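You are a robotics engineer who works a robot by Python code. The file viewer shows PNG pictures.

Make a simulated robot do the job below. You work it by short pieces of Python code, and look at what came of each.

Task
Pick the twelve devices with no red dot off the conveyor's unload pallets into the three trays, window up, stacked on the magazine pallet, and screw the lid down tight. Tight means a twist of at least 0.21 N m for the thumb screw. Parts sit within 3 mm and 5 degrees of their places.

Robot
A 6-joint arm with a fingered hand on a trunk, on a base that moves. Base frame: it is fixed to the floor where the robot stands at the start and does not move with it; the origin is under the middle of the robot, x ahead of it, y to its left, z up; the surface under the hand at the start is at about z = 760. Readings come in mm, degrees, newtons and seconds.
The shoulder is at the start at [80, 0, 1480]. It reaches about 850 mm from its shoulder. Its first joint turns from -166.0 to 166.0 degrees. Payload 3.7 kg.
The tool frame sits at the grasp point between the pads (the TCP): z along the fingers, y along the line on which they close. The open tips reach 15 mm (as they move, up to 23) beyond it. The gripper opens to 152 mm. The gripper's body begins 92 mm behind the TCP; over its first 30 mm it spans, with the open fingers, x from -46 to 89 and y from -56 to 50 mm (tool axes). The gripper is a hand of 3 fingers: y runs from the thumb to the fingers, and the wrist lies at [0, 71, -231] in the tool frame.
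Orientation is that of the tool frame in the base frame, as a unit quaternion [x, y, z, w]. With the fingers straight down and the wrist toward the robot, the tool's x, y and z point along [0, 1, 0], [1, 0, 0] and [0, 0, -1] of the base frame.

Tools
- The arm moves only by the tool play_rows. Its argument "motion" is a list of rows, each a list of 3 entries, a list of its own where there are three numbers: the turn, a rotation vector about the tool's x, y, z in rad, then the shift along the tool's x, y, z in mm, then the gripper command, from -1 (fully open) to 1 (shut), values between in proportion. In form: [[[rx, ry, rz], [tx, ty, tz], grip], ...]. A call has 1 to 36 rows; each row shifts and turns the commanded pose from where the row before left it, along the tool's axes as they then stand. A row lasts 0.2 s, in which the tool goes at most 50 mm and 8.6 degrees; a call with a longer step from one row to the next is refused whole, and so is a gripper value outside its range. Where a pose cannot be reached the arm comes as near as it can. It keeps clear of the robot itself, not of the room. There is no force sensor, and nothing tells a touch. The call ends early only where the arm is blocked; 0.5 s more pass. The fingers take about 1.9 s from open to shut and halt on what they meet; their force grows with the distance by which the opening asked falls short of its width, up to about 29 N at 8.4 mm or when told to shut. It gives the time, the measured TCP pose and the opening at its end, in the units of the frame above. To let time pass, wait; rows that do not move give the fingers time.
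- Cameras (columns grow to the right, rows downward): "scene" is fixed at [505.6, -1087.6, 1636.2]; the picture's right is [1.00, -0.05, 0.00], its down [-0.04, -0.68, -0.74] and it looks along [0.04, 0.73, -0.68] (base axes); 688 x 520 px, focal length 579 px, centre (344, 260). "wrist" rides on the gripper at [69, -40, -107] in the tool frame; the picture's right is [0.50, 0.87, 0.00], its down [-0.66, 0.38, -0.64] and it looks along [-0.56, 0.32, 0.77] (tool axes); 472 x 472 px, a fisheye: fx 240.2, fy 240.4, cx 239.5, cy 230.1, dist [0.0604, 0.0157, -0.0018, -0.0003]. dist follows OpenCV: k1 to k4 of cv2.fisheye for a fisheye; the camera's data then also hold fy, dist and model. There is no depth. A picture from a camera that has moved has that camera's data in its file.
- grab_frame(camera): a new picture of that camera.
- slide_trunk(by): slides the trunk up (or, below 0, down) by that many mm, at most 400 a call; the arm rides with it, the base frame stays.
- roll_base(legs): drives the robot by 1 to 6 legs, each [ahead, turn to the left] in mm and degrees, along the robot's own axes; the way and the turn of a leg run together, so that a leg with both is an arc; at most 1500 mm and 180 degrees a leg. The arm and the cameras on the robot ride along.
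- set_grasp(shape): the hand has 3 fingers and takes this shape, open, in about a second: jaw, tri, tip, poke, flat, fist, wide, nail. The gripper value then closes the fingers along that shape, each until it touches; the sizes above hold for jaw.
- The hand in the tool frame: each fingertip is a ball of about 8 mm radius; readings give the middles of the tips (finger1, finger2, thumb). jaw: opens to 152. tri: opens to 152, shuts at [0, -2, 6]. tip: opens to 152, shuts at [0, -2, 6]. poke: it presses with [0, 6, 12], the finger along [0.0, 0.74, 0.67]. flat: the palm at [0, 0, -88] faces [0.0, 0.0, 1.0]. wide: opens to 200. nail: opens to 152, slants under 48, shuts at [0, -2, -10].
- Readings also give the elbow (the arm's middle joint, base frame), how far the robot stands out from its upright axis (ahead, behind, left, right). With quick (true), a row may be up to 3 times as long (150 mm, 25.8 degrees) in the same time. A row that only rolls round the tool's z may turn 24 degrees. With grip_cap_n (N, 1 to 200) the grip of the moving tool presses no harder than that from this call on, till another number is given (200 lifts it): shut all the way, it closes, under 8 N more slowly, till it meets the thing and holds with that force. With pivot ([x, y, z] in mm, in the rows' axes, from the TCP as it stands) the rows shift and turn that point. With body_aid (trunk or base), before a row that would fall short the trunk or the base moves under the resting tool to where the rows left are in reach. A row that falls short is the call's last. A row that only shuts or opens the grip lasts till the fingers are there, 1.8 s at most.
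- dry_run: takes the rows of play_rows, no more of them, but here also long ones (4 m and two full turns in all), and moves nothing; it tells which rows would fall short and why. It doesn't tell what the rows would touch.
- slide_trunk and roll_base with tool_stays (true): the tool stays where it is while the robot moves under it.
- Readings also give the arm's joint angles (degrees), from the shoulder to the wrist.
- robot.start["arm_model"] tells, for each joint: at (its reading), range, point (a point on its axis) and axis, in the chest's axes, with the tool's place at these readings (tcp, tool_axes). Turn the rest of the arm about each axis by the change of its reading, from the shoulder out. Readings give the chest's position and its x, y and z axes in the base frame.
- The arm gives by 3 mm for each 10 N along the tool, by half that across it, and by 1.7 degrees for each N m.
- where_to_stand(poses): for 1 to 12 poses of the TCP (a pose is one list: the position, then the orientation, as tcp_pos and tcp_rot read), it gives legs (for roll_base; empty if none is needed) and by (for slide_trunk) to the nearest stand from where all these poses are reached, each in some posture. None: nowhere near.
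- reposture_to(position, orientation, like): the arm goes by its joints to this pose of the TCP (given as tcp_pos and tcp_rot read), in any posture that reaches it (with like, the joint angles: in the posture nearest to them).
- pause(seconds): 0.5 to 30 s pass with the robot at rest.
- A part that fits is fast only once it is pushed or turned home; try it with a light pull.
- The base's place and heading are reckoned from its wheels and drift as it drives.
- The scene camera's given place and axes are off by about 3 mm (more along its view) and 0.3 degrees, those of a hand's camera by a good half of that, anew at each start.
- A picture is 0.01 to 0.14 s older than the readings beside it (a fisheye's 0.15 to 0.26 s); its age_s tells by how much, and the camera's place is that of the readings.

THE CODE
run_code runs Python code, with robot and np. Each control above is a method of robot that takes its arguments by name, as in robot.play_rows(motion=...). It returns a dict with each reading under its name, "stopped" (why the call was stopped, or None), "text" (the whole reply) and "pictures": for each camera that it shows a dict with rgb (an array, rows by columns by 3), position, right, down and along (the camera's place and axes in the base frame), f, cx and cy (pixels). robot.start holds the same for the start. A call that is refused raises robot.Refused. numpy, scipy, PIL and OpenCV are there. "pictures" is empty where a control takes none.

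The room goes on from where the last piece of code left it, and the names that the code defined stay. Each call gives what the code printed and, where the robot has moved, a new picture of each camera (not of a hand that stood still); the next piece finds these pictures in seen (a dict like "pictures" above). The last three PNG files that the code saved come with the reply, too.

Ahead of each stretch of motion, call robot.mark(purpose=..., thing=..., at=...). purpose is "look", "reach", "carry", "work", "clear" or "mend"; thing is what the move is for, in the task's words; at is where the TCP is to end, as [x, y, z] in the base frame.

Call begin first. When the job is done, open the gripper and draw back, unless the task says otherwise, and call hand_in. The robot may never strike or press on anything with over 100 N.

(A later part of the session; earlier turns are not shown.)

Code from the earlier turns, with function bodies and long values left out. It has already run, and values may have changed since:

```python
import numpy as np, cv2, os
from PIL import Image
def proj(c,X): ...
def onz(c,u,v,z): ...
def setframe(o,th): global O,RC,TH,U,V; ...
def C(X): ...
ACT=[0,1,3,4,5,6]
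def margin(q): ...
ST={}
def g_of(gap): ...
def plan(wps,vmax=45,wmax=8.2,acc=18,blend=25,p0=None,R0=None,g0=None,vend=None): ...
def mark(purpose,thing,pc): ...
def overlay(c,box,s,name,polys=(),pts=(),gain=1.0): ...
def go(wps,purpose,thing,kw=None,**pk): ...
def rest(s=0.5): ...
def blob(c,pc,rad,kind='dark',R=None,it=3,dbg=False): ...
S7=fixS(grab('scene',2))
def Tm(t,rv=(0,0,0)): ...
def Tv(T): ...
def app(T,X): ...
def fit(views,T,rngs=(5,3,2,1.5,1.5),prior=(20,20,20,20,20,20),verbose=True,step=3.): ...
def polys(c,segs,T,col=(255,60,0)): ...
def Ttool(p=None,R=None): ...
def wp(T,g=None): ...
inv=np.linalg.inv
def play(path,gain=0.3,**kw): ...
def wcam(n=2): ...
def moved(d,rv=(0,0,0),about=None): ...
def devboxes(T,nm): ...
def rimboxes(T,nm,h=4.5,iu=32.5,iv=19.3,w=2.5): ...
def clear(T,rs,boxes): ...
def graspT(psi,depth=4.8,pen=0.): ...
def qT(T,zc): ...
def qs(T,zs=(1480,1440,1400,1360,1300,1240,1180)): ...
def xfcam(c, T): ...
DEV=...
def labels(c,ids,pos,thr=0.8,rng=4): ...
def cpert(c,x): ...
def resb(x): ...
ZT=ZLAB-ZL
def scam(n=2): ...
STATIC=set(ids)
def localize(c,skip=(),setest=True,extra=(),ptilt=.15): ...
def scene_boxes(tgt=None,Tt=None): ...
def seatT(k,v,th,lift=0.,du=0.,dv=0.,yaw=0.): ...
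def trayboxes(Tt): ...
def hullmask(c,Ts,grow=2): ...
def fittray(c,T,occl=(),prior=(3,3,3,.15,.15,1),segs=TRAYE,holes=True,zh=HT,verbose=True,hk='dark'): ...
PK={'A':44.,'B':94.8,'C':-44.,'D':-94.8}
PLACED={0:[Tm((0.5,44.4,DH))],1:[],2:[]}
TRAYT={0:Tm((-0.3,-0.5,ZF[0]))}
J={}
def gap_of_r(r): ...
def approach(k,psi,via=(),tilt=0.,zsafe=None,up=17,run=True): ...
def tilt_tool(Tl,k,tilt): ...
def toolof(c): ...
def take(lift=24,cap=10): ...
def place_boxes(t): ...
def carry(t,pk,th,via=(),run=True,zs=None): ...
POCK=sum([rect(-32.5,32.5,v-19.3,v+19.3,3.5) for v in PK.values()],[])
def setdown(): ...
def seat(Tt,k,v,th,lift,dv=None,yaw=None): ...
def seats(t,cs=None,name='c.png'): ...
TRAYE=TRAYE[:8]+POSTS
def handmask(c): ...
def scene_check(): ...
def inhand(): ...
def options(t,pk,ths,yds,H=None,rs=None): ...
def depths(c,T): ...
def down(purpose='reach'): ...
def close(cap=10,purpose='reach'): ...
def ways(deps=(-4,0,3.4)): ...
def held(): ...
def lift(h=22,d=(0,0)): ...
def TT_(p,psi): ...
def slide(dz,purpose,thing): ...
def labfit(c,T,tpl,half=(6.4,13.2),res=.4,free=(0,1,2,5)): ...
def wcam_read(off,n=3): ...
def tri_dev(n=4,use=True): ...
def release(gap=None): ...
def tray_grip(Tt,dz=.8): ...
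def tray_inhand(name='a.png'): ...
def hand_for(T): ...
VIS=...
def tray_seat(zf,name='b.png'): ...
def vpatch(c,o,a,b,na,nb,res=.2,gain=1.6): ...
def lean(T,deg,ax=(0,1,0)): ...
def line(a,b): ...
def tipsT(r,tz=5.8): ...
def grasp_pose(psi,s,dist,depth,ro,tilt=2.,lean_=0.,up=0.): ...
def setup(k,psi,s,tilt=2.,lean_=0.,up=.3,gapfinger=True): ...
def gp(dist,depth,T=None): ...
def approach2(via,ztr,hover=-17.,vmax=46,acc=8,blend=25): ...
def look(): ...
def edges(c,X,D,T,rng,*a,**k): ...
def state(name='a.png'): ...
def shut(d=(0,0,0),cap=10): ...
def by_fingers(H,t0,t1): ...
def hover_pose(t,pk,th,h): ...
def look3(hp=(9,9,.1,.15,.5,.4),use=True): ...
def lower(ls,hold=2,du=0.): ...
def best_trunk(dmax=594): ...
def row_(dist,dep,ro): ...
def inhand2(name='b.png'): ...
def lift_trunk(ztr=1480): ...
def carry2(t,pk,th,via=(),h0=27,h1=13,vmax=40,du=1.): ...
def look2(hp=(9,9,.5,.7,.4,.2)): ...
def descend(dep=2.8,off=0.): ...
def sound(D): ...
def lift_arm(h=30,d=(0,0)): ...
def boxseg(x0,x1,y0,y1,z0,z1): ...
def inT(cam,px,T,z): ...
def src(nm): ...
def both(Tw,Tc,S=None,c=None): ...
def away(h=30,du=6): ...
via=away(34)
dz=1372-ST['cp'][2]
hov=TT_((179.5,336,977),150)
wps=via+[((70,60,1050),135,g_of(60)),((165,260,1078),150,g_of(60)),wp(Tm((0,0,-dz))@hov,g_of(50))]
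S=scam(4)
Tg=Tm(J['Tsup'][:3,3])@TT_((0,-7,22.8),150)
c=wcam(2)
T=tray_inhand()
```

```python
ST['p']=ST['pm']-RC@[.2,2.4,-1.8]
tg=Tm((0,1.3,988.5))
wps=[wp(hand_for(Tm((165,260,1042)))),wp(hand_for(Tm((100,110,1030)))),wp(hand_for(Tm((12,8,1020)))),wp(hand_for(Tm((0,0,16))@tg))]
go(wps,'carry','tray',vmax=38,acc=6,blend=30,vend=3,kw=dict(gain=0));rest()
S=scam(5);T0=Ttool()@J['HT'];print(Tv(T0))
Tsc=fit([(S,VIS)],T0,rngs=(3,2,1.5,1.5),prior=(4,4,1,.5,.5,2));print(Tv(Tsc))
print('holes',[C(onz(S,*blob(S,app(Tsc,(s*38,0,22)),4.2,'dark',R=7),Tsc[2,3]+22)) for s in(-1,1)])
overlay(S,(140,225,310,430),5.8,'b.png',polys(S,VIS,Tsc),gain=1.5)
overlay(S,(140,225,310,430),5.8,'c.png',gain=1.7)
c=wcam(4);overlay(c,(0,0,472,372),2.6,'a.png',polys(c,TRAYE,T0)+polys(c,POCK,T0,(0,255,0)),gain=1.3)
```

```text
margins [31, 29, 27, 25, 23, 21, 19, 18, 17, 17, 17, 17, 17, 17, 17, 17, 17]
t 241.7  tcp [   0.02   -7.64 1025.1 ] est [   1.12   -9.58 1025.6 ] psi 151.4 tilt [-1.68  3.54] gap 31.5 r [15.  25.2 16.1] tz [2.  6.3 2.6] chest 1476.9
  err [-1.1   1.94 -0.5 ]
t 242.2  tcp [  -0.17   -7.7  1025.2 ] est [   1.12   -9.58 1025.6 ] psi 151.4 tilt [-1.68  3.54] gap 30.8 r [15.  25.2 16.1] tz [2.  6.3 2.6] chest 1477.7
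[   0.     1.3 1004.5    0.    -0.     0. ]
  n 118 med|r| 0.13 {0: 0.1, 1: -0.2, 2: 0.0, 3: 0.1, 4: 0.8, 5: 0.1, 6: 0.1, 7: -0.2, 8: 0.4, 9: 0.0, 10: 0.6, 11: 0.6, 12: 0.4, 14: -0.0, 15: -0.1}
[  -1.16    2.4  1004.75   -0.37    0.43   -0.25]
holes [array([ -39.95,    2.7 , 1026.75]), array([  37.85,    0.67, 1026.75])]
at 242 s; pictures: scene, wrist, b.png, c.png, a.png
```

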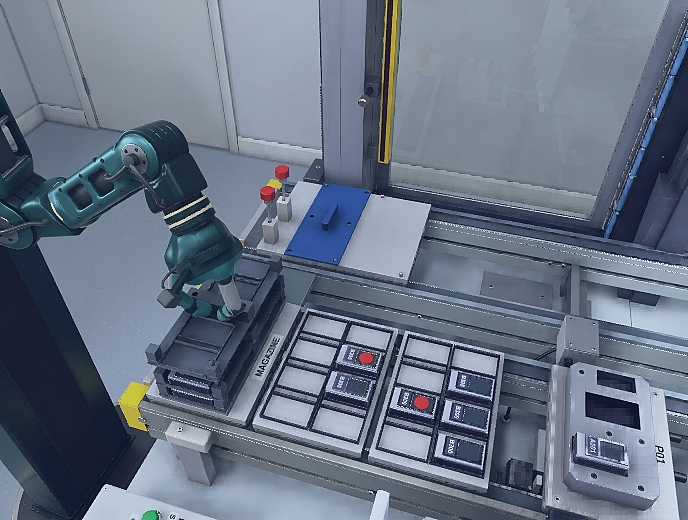

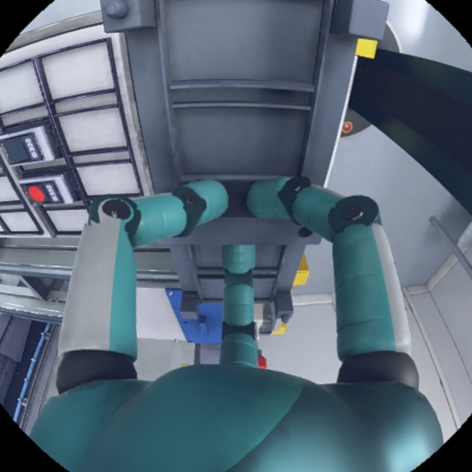

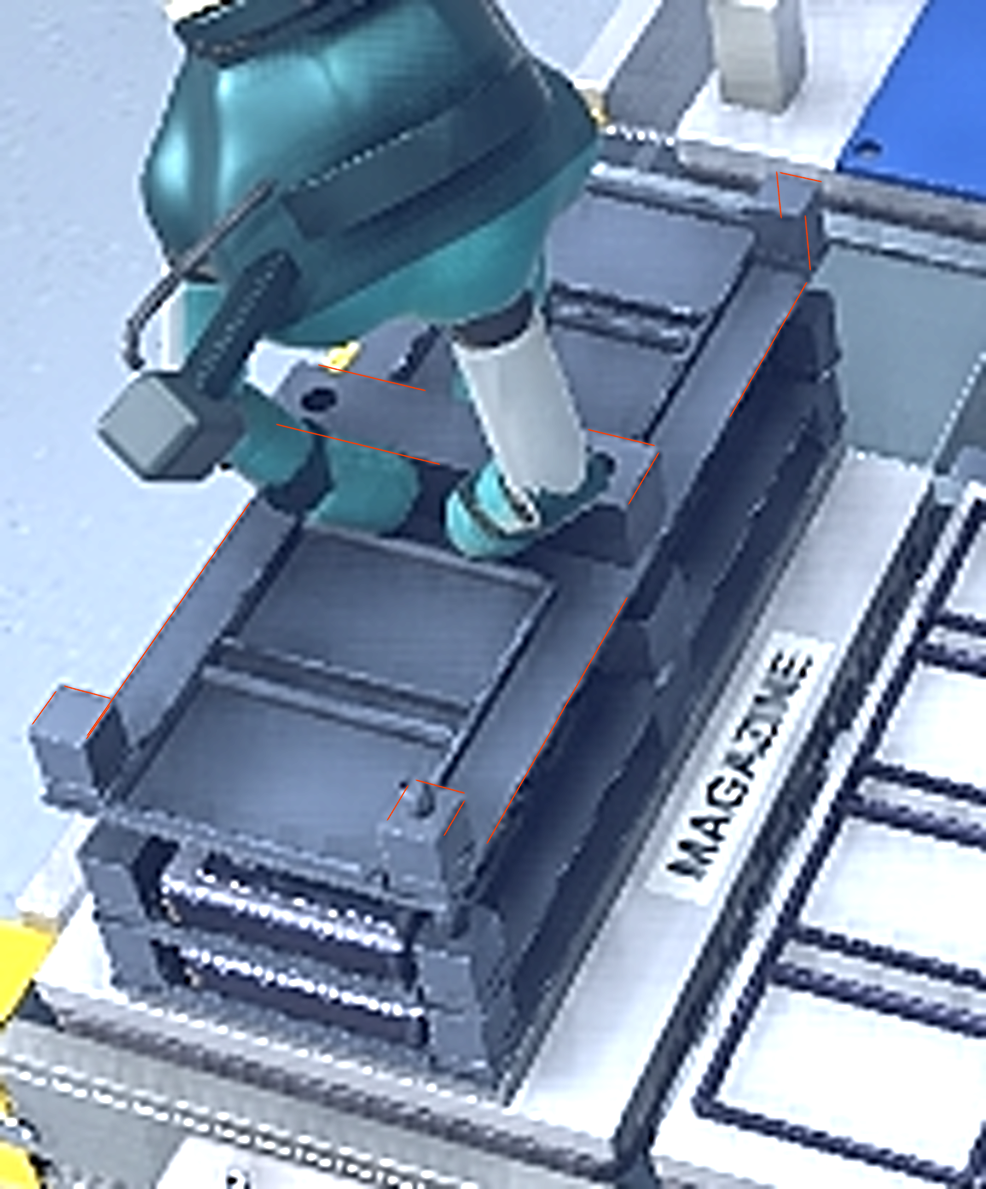

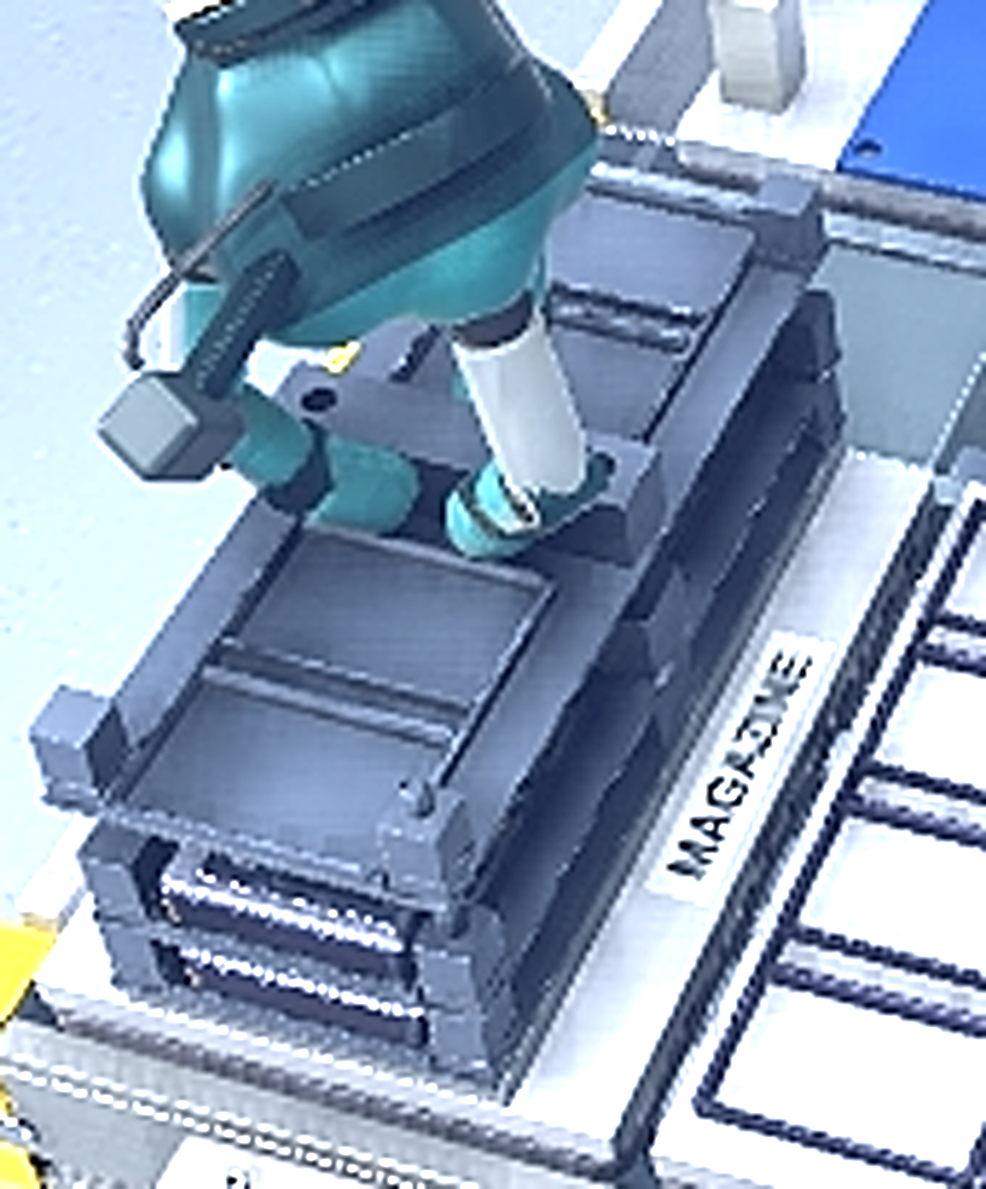

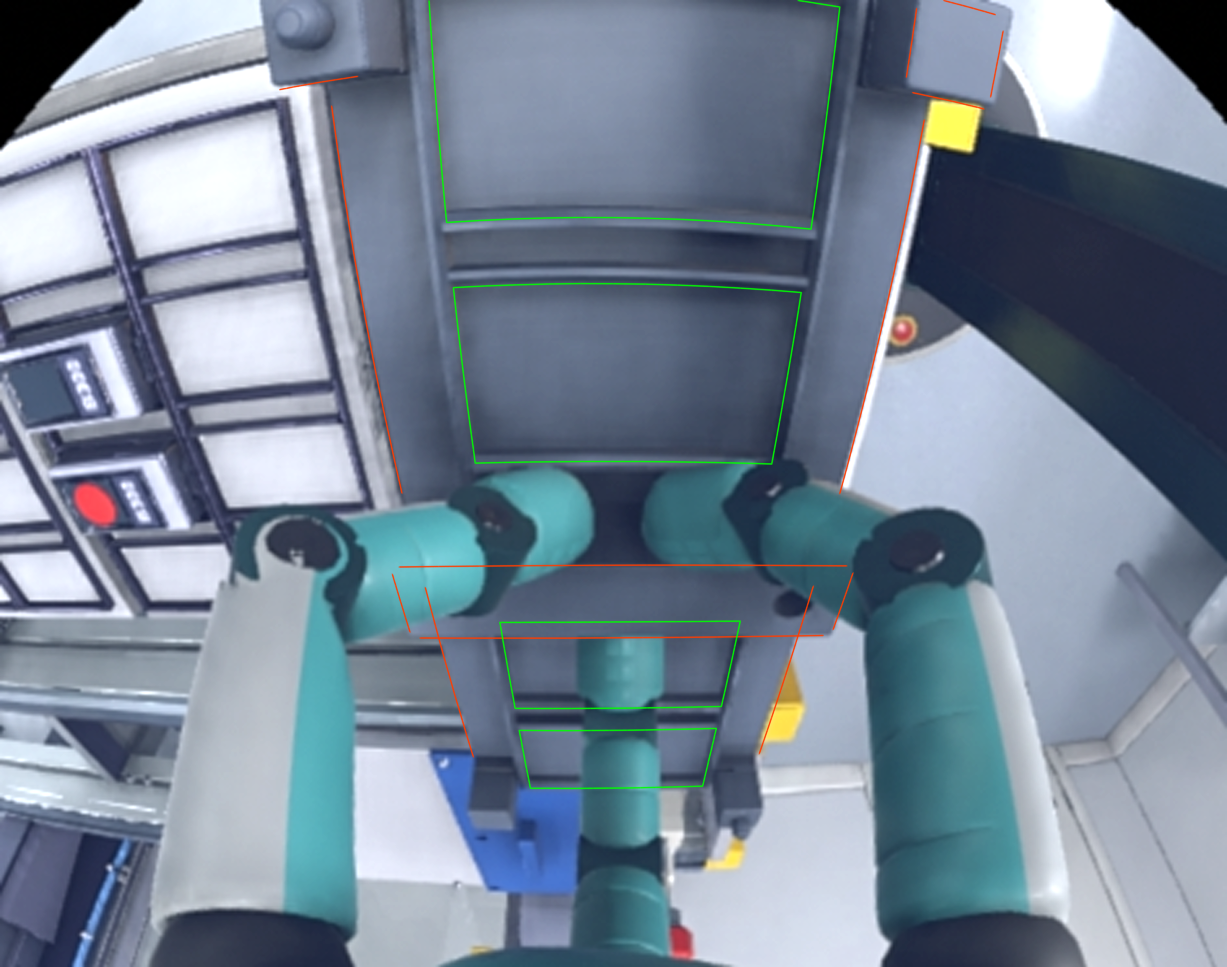

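```python
a=T0[:3,3]
rv=(.35,-.3,.2)
wps=[wp(moved(np.array([1.1,-.9,-6.]),rv,a)),wp(moved(np.array([1.1,-.9,-17.5]),rv,a))]
path=plan(wps,vmax=4,acc=2.5,blend=2,vend=1.5);path+=[path[-1]]
mark('carry','tray',C(path[-1][0]));play(path,gain=0)
Tsc=tray_seat(988.5)
c=wcam(4);T0=Ttool()@J['HT'];T=fittray(c,T0,prior=(4,4,3,3,3,3));print('change',Tv(inv(T0)@T))
overlay(c,(0,0,472,372),2.6,'a.png',polys(c,TRAYE,T0)+polys(c,POCK,T0,(0,255,0)),gain=1.3)
```

```text
t 243.7  tcp [   0.43   -8.76 1007.1 ] est [   2.15  -10.6  1008.04] psi 151.5 tilt [-1.47  4.17] gap 31.6 r [15.3 25.2 14.5] tz [1.6 6.3 2.2] chest 1477.8
  err [-1.72  1.84 -0.94]
scene, z fixed [  1.32   0.32 988.5   -0.    -0.    -0.  ]
holes [array([ -37.49,    0.36, 1010.5 ]), array([  40.2 ,   -0.41, 1010.5 ])]
  tray n 123 med 0.19 {0: 0.0, 1: -0.1, 2: 0.0, 3: 0.4, 4: -0.1, 5: 0.3, 6: 0.5, 8: -0.0, 9: -0.2, 10: -0.5, 11: 0.2} holes [] -> [  1.58  -0.07 987.27  -0.63   0.25   0.18]
change [ 0.48 -0.47  0.27 -0.98  0.55 -0.02]
at 244 s; pictures: scene, wrist, b.png, a.png
```

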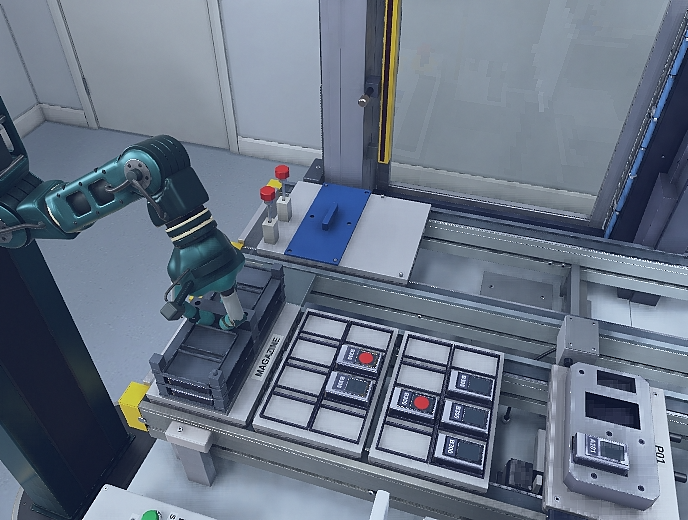

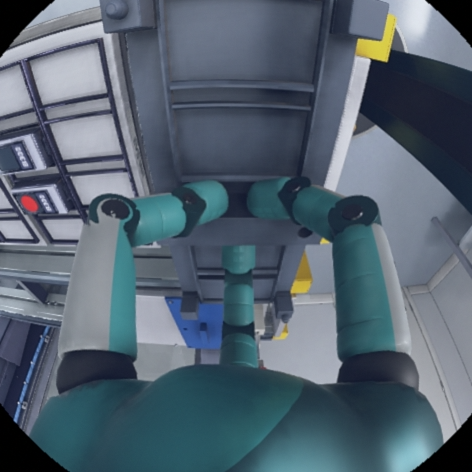

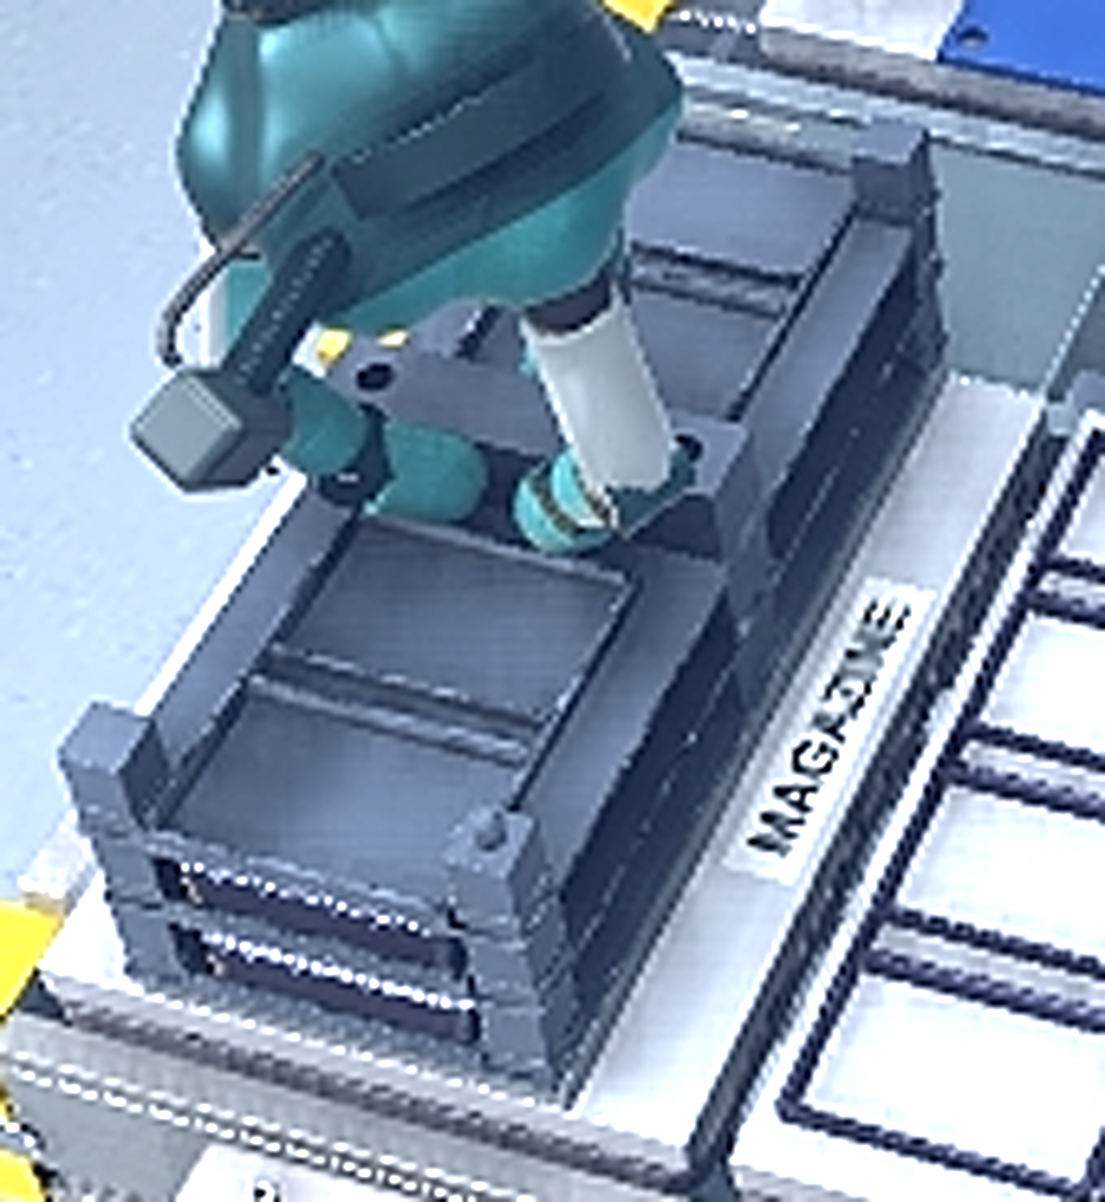

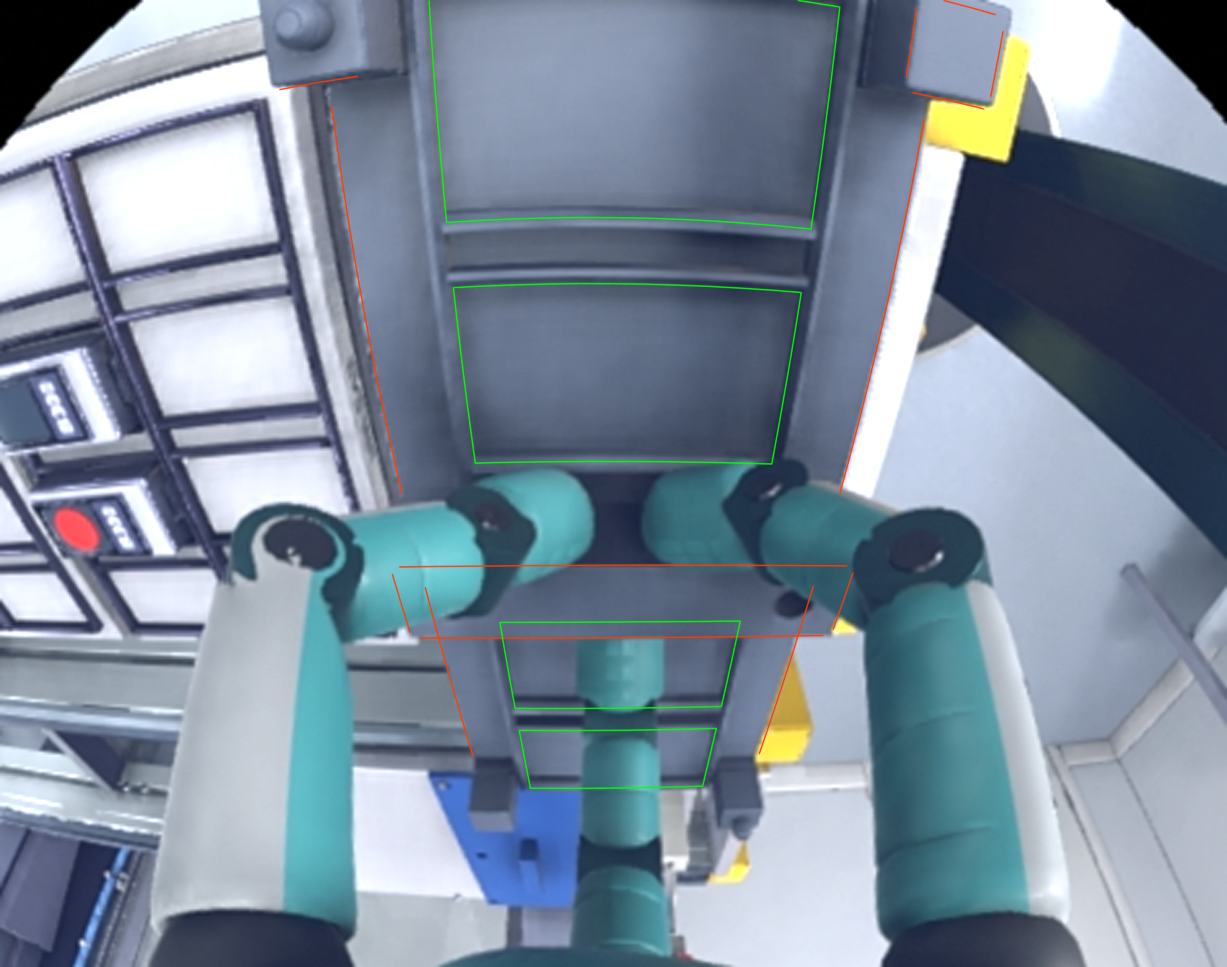

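```python
TRAYT[2]=Tm((0.8,1.0,988.5)) if isinstance(TRAYT,dict) else None
print(type(TRAYT),type(PLACED),{k:np.round(DEV[k],1) for k in STATIC})
print(ST['r']['text'][:1500])
print('chest',C(ST['cp']))
for k,psi,s in (((3,2),174,-1),((3,1),169.5,-1),((3,0),125,1),((3,0),165,1),((1,1),115.5,1)):
  for ln in (0,-2,-4):
    setup(k,psi,s,2.,ln);Tg=gp(24.4,3,Tm((*DEV[k],ZT)))
    print(k,psi,ln,qs(Tg,(1400,1340,1300,1260,1220,1180)),best_trunk(),best_trunk(599))
```

```text
<class 'dict'> <class 'dict'> {(1, 2): array([204.9,  27. ]), (2, 1): array([299.9, -25.5]), (3, 1): array([372.9, -27.1]), (1, 1): array([204.6, -26.2]), (3, 0): array([373.1, -81. ]), (3, 2): array([372.8,  27. ])}
time_s: 243.7
tcp_pos: [360.9, -515.2, 1007.1]
tcp_rot: [-0.353, 0.935, 0.036, 0.014]
finger_gap: 31.6
shape: jaw
fingertips: [[13.7, 6.8, 1.6], [-21.8, 12.6, 6.3], [0.4, -14.5, 2.2]]
joint angles: [-6.9, -6.2, 0.0, 127.4, -17.2, -88.1, -150.2]
elbow: [82.8, -416.8, 1136.6]
joints allow a turn about the tool's z of: [50.0, -20.0]
trunk travel left (down, up): [-840.0, 0.0]
robot x, y, heading: [11.9, -385.4, -22.1]
stands out: [440.0, 268.0, 304.0, 304.0]
chest position: [10.1, -385.2, 1477.8]
chest axes: [[0.9253, -0.3792, 0.0001], [0.3792, 0.9253, 0.0], [-0.0001, 0.0, 1.0]]
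chest [-373.68   -6.58 1477.8 ]
(3, 2) 174 0  d 655 | d 636 | d 627 | d 620 | d 616 | d 614 | None None
(3, 2) 174 -2  d 648 | d 629 | d 619 | d 612 | d 608 | m  4* | None None
(3, 2) 174 -4  d 641 | d 622 | d 612 | m  6* | m  4  | m  3  | None 1210
(3, 1) 169.5 0  d 653 | d 635 | d 625 | d 618 | d 614 | d 612 | None None
(3, 1) 169.5 -2  d 646 | d 627 | d 618 | d 611 | m  5* | m  4* | None None
(3, 1) 169.5 -4  d 640 | d 620 | d 610 | m  5* | m  4  | m  3  | None 1225
(3, 0) 125 0  d 653 | d 635 | d 625 | d 618 | d 614 | d 612 | None None
(3, 0) 125 -2  d 646 | d 627 | d 618 | d 611 | m 19* | m 23* | None None
(3, 0) 125 -4  d 639 | d 620 | d 610 | m 25* | m 32  | m 34  | None 1230
(3, 0) 165 0  d 658 | d 639 | d 630 | d 623 | d 619 | d 617 | None None
(3, 0) 165 -2  d 651 | d 632 | d 622 | d 615 | d 611 | d 609 | None None
(3, 0) 165 -4  d 644 | d 625 | d 615 | d 608 | m  3* | m  2* | None None
(1, 1) 115.5 0  m 22  | m 13  | m  8  | m  3  | m -2  | m -6  | 1480 1480
(1, 1) 115.5 -2  m 23  | m 14  | m  9  | m  3  | m -1  | m -5  | 1480 1480
(1, 1) 115.5 -4  m 24  | m 15  | m 10  | m  4  | m -0  | m -5  | 1480 1480
at 244 s; pictures: none, as the robot has not moved
```

```python
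P0=robot.start['pictures']
Image.fromarray(P0['wrist']['rgb']).resize((944,944),Image.LANCZOS).save('a.png')
print(C(np.array(P0['wrist']['position'])))
S=scam(5);overlay(S,(0,300,300,520),4,'b.png',gain=2.2)
overlay(J['cl'],(230,0,472,240),4.5,'c.png',gain=1.8)
cams=[(k,np.round(C(np.array(v['position'])))) for k,v in globals().items() if isinstance(v,dict) and 'rgb' in v and 'position' in v]
print(cams)
```

```text
[-149.24  -15.67 1279.8 ]
[('c', array([   6.,  -95., 1107.])), ('S0', array([ 342., -497., 1636.])), ('W0', array([-149.,  -16., 1280.])), ('W1', array([-275.,   56., 1198.])), ('W2', array([ -44., -123., 1198.])), ('S2', array([ 332., -497., 1636.])), ('W3', array([  -9., -125., 1196.])), ('S3', array([ 342., -497., 1636.])), ('W4', array([ 174.,  258., 1243.])), ('S4', array([ 342., -497., 1636.])), ('W0s', array([-139.,  -16., 1280.])), ('W1s', array([-265.,   56., 1198.])), ('W5', array([ 173.,  259., 1149.])), ('W6', array([ 180.,  256., 1105.])), ('W7', array([ 179.,  254., 1106.])), ('S7', array([ 342., -497., 1636.])), ('W8', array([ 181.,  254., 1107.])), ('W9', array([ 180.,  257., 1106.])), ('W10', array([ 180.,  257., 1106.])), ('W11', array([ 180.,  257., 1136.])), ('S11', array([ 342., -497., 1636.])), ('W12', array([   1.,  -94., 1071.])), ('S12', array([ 342., -497., 1636.])), ('cc', array([ 151.,   15., 1067.])), ('S13', array([ 342., -497., 1636.])), ('W13', array([  -1.,  -94., 1059.])), ('W14', array([ 133.,   -7., 1073.])), ('S14', array([ 342., -497., 1636.])), ('W15', array([ 131.,   -6., 1049.])), ('W16', array([ 131.,   -6., 1049.])), ('W17', array([ 131.,   -7., 1075.])), ('S17', array([ 342., -497., 1636.])), ('S17c', array([ 342., -497., 1636.])), ('W18', array([  82.,   14., 1072.])), ('S18', array([ 342., -497., 1636.])), ('W17c',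 array([ 130.,   -7., 1076.])), ('Wa', array([  83.,   13., 1047.])), ('W19', array([  74.,   18., 1054.])), ('S19', array([ 342., -497., 1636.])), ('W20', array([  85.,   12., 1051.])), ('S20', array([ 342., -497., 1636.])), ('Wb', array([  84.,   14., 1047.])), ('Wc', array([  85.,   14., 1053.])), ('W21', array([ -49.,   -7., 1079.])), ('W22', array([ -49.,   -6., 1071.])), ('Wr', array([ -49.,   -6., 1071.])), ('W23', array([ -46.,  -12., 1095.])), ('S23', array([ 342., -498., 1638.])), ('S', array([ 342., -498., 1638.])), ('cb', array([ 246.,   19., 1048.])), ('cl', array([ 143., -140., 1069.])), ('c0', array([ 151.,   16., 1066.])), ('c_then', array([ -53., -169., 1065.]))]
at 244 s; pictures: a.png, b.png, c.png
```

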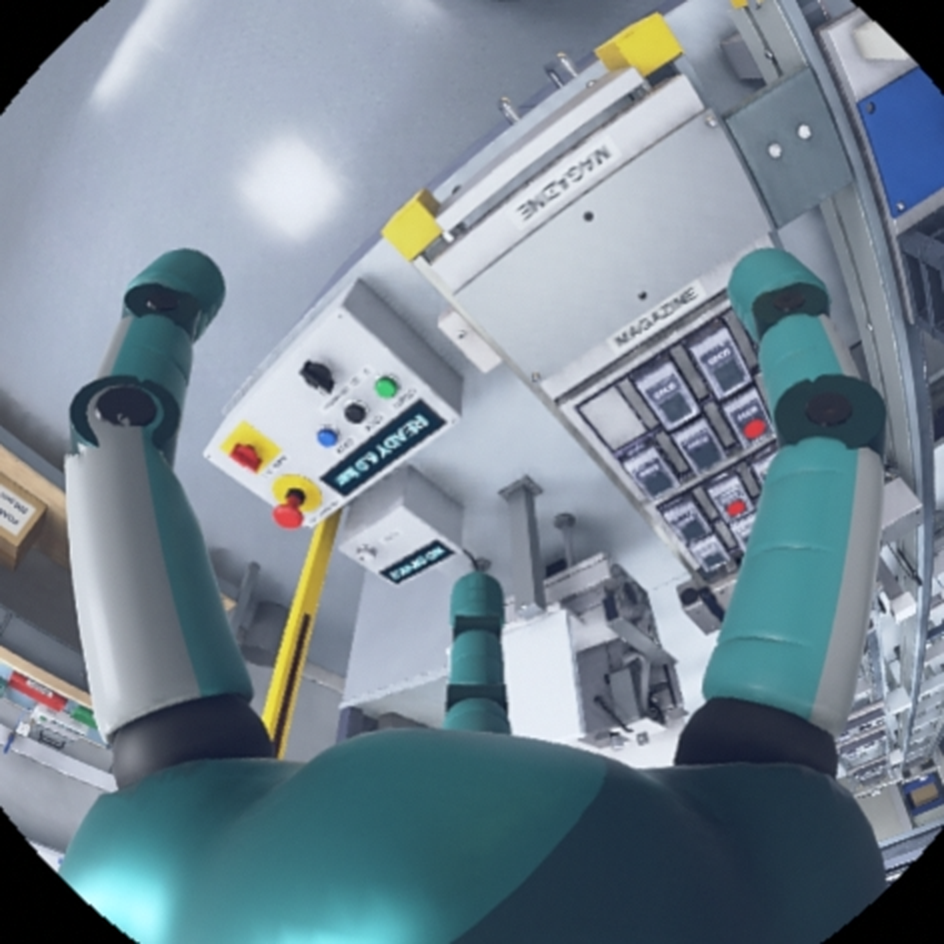

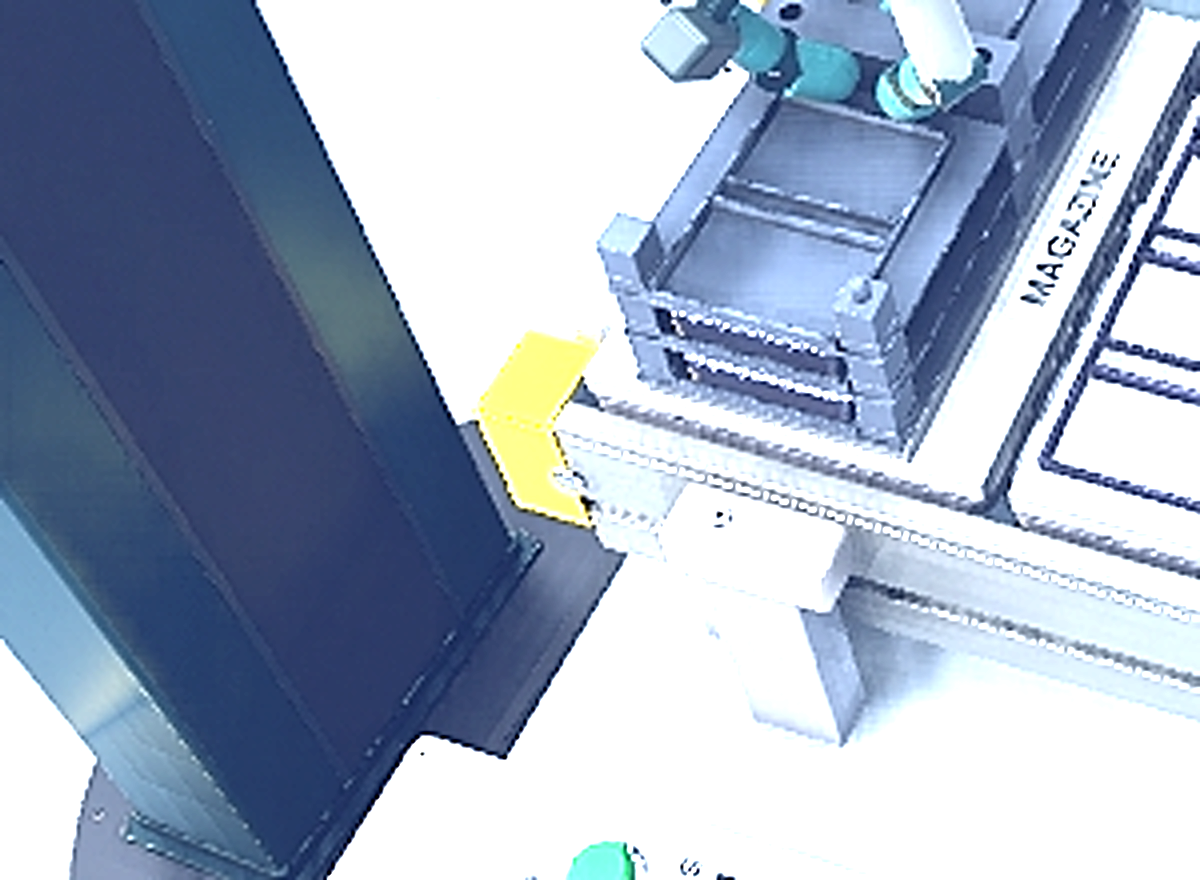

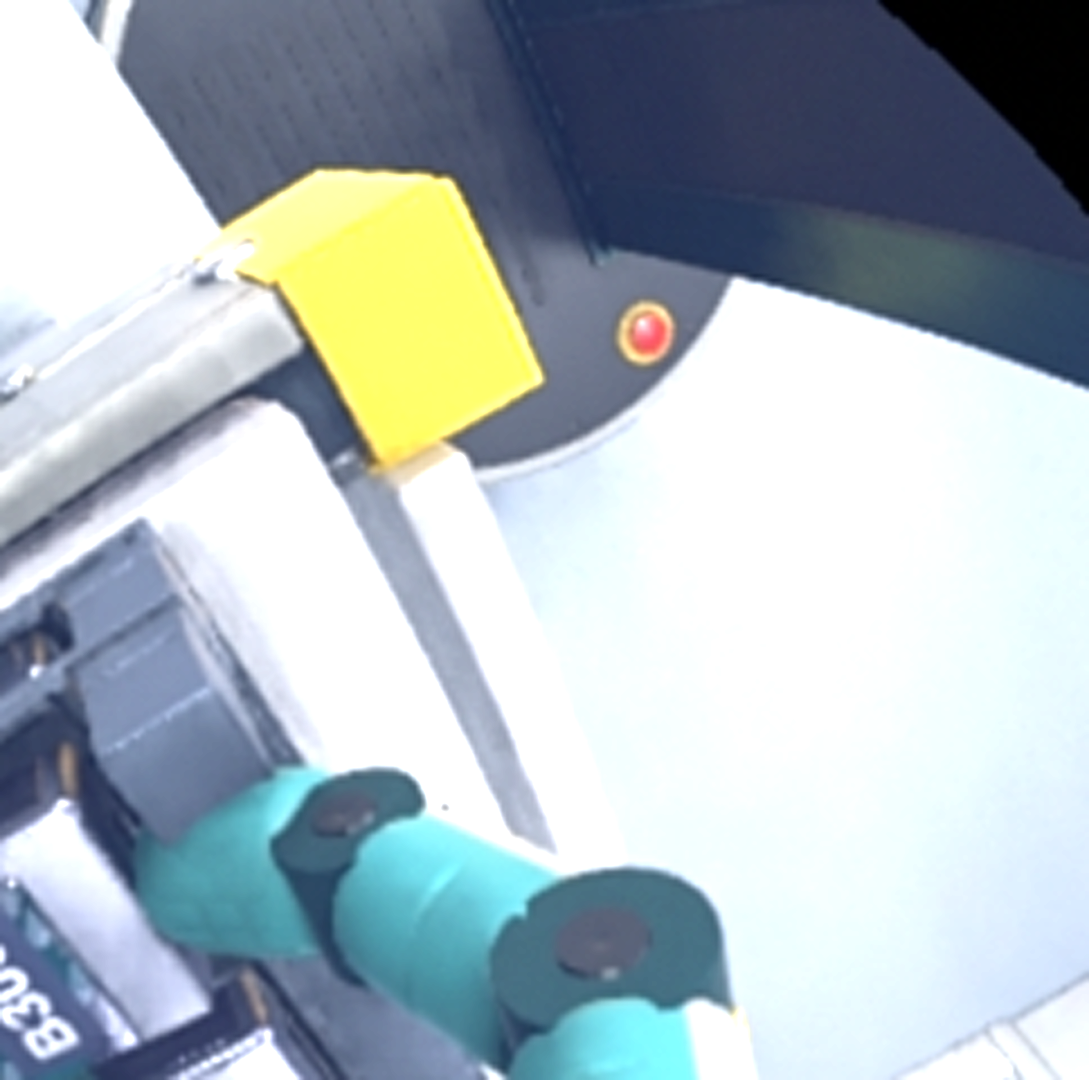

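```python
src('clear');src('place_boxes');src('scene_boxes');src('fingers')
PLACED[2]=[]
def chain(k,psi,s,tilt,ln,up,pk,th,ro=31.1,gf=True):
    setup(k,psi,s,tilt,ln,up,gf);J['ro']=ro
    Tk=Tm((*DEV[k],ZT));Tg=gp(24.4,3,Tk);H=inv(Tg)@Tk
    zb=min(range(1150,1481,5),key=lambda z:qT(Tg,z)[1])
    q,d=qT(Tg,max(zb,1190))
    print(k,psi,'lean',ln,'up',up,'zbest',zb,'d %.1f'%d,None if q is None else np.round(q[ACT]),'tips',app(inv(Tk)@Tg,tipsT(ro)).round(1).tolist())
    print('   pick clear',clear(Tg,[ro]*3,scene_boxes(k)))
    for l in (0,27):
        Tp=seat(TRAYT[2],2,PK[pk],th,l,0,0)@inv(H);q,d=qT(Tp,1478);print('   place',pk,l,None if q is None else np.round(q[ACT]),round(margin(q)))
    return H
H=chain((3,2),174,-1,2,-3,-2.5,'A',7.5)
H=chain((3,1),169.5,-1,2,-3,-2.5,'B',3)
H=chain((3,0),125,1,2,-3,-2.5,'C',7.5)
H=chain((1,1),115.5,1,2,0,.3,'D',3)
```

```text
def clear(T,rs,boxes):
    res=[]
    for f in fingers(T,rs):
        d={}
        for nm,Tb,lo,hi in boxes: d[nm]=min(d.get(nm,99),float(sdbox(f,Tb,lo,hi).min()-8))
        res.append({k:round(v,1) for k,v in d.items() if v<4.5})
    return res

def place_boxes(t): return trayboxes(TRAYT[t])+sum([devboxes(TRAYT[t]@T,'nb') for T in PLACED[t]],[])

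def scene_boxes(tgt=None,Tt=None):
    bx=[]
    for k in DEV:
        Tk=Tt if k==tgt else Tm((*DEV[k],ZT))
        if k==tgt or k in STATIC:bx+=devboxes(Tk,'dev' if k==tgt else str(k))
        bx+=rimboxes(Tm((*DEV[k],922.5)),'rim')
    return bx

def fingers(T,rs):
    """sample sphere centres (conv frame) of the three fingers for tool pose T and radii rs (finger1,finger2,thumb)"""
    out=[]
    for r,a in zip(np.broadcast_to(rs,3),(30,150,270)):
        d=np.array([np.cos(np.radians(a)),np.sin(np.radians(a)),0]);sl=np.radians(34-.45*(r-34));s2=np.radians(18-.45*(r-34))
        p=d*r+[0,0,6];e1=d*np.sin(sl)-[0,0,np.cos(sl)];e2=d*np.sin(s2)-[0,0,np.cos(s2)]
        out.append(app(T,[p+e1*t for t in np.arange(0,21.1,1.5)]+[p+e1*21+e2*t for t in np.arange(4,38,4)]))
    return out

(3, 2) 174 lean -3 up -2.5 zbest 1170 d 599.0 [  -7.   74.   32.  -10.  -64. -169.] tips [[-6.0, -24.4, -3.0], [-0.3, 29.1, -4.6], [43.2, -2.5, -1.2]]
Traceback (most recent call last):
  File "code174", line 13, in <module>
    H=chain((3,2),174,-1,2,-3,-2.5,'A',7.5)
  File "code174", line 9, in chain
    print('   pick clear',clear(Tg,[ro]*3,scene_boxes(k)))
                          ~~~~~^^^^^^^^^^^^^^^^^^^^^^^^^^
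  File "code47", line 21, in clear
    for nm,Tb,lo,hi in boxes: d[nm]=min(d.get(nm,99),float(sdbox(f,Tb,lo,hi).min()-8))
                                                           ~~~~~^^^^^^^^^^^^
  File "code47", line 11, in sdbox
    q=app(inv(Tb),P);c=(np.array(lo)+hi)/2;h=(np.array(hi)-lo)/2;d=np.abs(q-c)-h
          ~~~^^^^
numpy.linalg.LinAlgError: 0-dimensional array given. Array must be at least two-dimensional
at 244 s; pictures: none, as the robot has not moved
```

```python
def chain(k,psi,s,tilt,ln,up,pk,th,ro=31.1,gf=True,dep=2.8,ph=27):
    setup(k,psi,s,tilt,ln,up,gf);J['ro']=ro
    Tk=Tm((*DEV[k],ZT));Tg=gp(25.8,dep,Tk);H=inv(Tg)@Tk
    zb=min(range(1150,1481,5),key=lambda z:qT(Tg,z)[1]) if k[0]==3 else 1478
    q,d=qT(Tg,max(zb,1190))
    print(k,psi,'lean',ln,'up',up,'zbest',zb,'d %.1f'%d,None if q is None else np.round(q[ACT]),'tips',app(inv(Tk)@Tg,tipsT(ro)).round(1).tolist())
    print('   pick clear',clear(Tg,[ro]*3,scene_boxes(k,Tk)))
    for l in (0,ph):
        Tp=seat(TRAYT[2],2,PK[pk],th,l,0,0)@inv(H);q,d=qT(Tp,1478);print('   place',pk,l,None if q is None else np.round(q[ACT]),round(margin(q)))
    Tp=seat(TRAYT[2],2,PK[pk],th,0,0,0)@inv(H);print('   place clear',clear(Tp,[29.8]*3,place_boxes(2)))
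    return H
H=chain((3,2),174,-1,2,-3,-2.5,'A',7.5)
H=chain((3,1),169.5,-1,2,-3,-2.5,'B',3)
H=chain((3,0),125,1,2,-3,-2.5,'C',7.5)
H=chain((1,1),115.5,1,2,0,.3,'D',3)
H=chain((1,1),124.5,-1,2,0,.3,'A',7.5)
```

```text
(3, 2) 174 lean -3 up -2.5 zbest 1170 d 598.9 [  -7.   74.   33.  -10.  -64. -169.] tips [[-6.0, -25.8, -2.8], [-0.3, 27.7, -4.4], [43.2, -3.9, -1.0]]
   pick clear [{'rim': 2.3, '(3, 1)': -0.2, '(3, 1)cap': 1.0, 'dev': 0.0, 'devcap': 3.7}, {'rim': 1.9, 'dev': 1.9}, {'dev': 4.2}]
   place A 0 [ -27.   -6.  125.  -27.  -83. -159.] 13
   place A 27 [ -27.   -4.  129.  -27.  -89. -162.] 10
   place clear [{'bar': 0.8}, {'floor': 3.2, 'rim': -0.2}, {}]
(3, 1) 169.5 lean -3 up -2.5 zbest 1170 d 597.4 [  -2.   73.   34.   -9.  -65. -169.] tips [[-8.1, -25.8, -2.8], [1.8, 27.1, -4.1], [42.7, -7.8, -0.8]]
   pick clear [{'rim': 2.3, '(3, 0)': -0.1, '(3, 0)cap': 1.2, 'dev': 0.0, 'devcap': 3.7}, {'rim': 1.7, 'dev': 1.3, '(3, 2)': -3.2, '(3, 2)cap': -2.5}, {'dev': 3.7}]
   place B 0 [ -34.   -3.  122.  -30.  -86. -147.] 25
   place B 27 [ -34.   -1.  127.  -30.  -92. -150.] 20
   place clear [{}, {'rim': 2.0}, {}]
(3, 0) 125 lean -3 up -2.5 zbest 1170 d 597.4 [   0.   73.   34.  -29.  -80. -128.] tips [[-48.3, -5.0, -6.2], [-4.2, 25.8, -2.8], [0.5, -27.8, -4.4]]
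   pick clear [{'rim': 1.7}, {'rim': 2.3, 'dev': 0.0, 'devcap': 3.7, '(3, 1)': -0.6, '(3, 1)cap': 0.5}, {'rim': 1.9, 'dev': 2.0}]
   place C 0 [   3.   -9.  130.  -21.  -93. -133.] 17
   place C 27 [   3.   -6.  135.  -21. -100. -136.] 12
   place clear [{'floor': 4.3}, {'bar': 0.7}, {'floor': 3.1, 'rim': -0.4}]
(1, 1) 115.5 lean 0 up 0.3 zbest 1478 d 547.2 [  -7.   28.   65.  -36.  -80. -108.] tips [[-45.6, 2.6, -3.6], [3.1, 25.8, -2.8], [-1.2, -27.9, -4.7]]
   pick clear [{'rim': 2.1}, {'rim': 2.3, 'dev': 0.0, 'devcap': 3.7, '(1, 2)': -1.0, '(1, 2)cap': 0.3}, {'rim': 1.3, 'dev': 2.1}]
   place D 0 [   7.   -4.  126.  -28.  -97. -134.] 18
   place D 27 [   7.   -2.  130.  -28. -103. -137.] 12
   place clear [{'post': -0.2}, {}, {'rim': 1.9}]
(1, 1) 124.5 lean 0 up 0.3 zbest 1478 d 542.6 [  -9.   26.   67.  -38.  -75. -115.] tips [[-45.6, -2.6, -3.6], [-1.2, 27.9, -4.7], [3.1, -25.8, -2.8]]
   pick clear [{'rim': 2.1}, {'rim': 0.4, 'dev': 2.1, '(1, 2)': -4.6, '(1, 2)cap': -3.9}, {'rim': 2.3, 'dev': 0.0, 'devcap': 3.7}]
   place A 0 [ -35.    0.  117.  -52. -110. -117.] 5
   place A 27 [ -35.    2.  122.  -54. -114. -122.] 1
   place clear [{}, {'floor': 2.9, 'rim': -0.6}, {'bar': 0.8}]
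at 244 s; pictures: none, as the robot has not moved
```

```python
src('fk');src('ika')
print(robot.start['arm_model'])
overlay(S7,(0,20,460,240),2.8,'a.png',gain=1.5)
S=scam(3);E=np.array(ST['r']['elbow']);print(C(E),proj(S,E),np.linalg.norm(E-S['position']))
overlay(S,(0,100,260,300),4.5,'b.png',pts=[proj(S,E)],gain=1.5)
```

```text
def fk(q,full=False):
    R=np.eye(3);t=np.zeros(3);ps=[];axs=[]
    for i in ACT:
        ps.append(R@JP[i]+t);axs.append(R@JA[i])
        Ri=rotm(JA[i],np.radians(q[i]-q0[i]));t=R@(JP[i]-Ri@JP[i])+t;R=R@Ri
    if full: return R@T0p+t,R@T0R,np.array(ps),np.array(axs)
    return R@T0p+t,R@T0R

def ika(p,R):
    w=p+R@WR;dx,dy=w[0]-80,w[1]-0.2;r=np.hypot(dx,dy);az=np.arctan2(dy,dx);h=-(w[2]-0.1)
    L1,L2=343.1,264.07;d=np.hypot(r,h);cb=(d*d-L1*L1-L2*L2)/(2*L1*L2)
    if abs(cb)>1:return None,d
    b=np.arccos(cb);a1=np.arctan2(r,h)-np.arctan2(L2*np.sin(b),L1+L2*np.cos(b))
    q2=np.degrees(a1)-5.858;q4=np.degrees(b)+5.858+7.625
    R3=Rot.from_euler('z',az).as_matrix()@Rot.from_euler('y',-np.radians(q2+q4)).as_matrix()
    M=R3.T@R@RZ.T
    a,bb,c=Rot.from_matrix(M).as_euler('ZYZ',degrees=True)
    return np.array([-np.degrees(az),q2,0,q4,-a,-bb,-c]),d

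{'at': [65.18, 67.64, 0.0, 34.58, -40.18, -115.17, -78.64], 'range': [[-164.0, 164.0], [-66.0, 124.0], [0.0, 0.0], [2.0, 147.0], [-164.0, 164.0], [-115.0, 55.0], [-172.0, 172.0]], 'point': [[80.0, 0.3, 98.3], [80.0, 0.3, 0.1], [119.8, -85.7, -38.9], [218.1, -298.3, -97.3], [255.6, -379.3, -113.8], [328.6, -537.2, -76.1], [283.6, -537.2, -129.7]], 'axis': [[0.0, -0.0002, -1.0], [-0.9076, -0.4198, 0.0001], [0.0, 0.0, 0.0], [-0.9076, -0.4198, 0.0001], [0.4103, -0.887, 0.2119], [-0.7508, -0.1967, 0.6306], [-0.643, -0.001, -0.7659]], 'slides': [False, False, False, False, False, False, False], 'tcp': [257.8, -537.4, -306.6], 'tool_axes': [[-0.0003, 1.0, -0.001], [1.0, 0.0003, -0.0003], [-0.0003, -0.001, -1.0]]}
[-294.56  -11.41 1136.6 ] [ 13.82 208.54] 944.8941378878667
at 244 s; pictures: a.png, b.png
```

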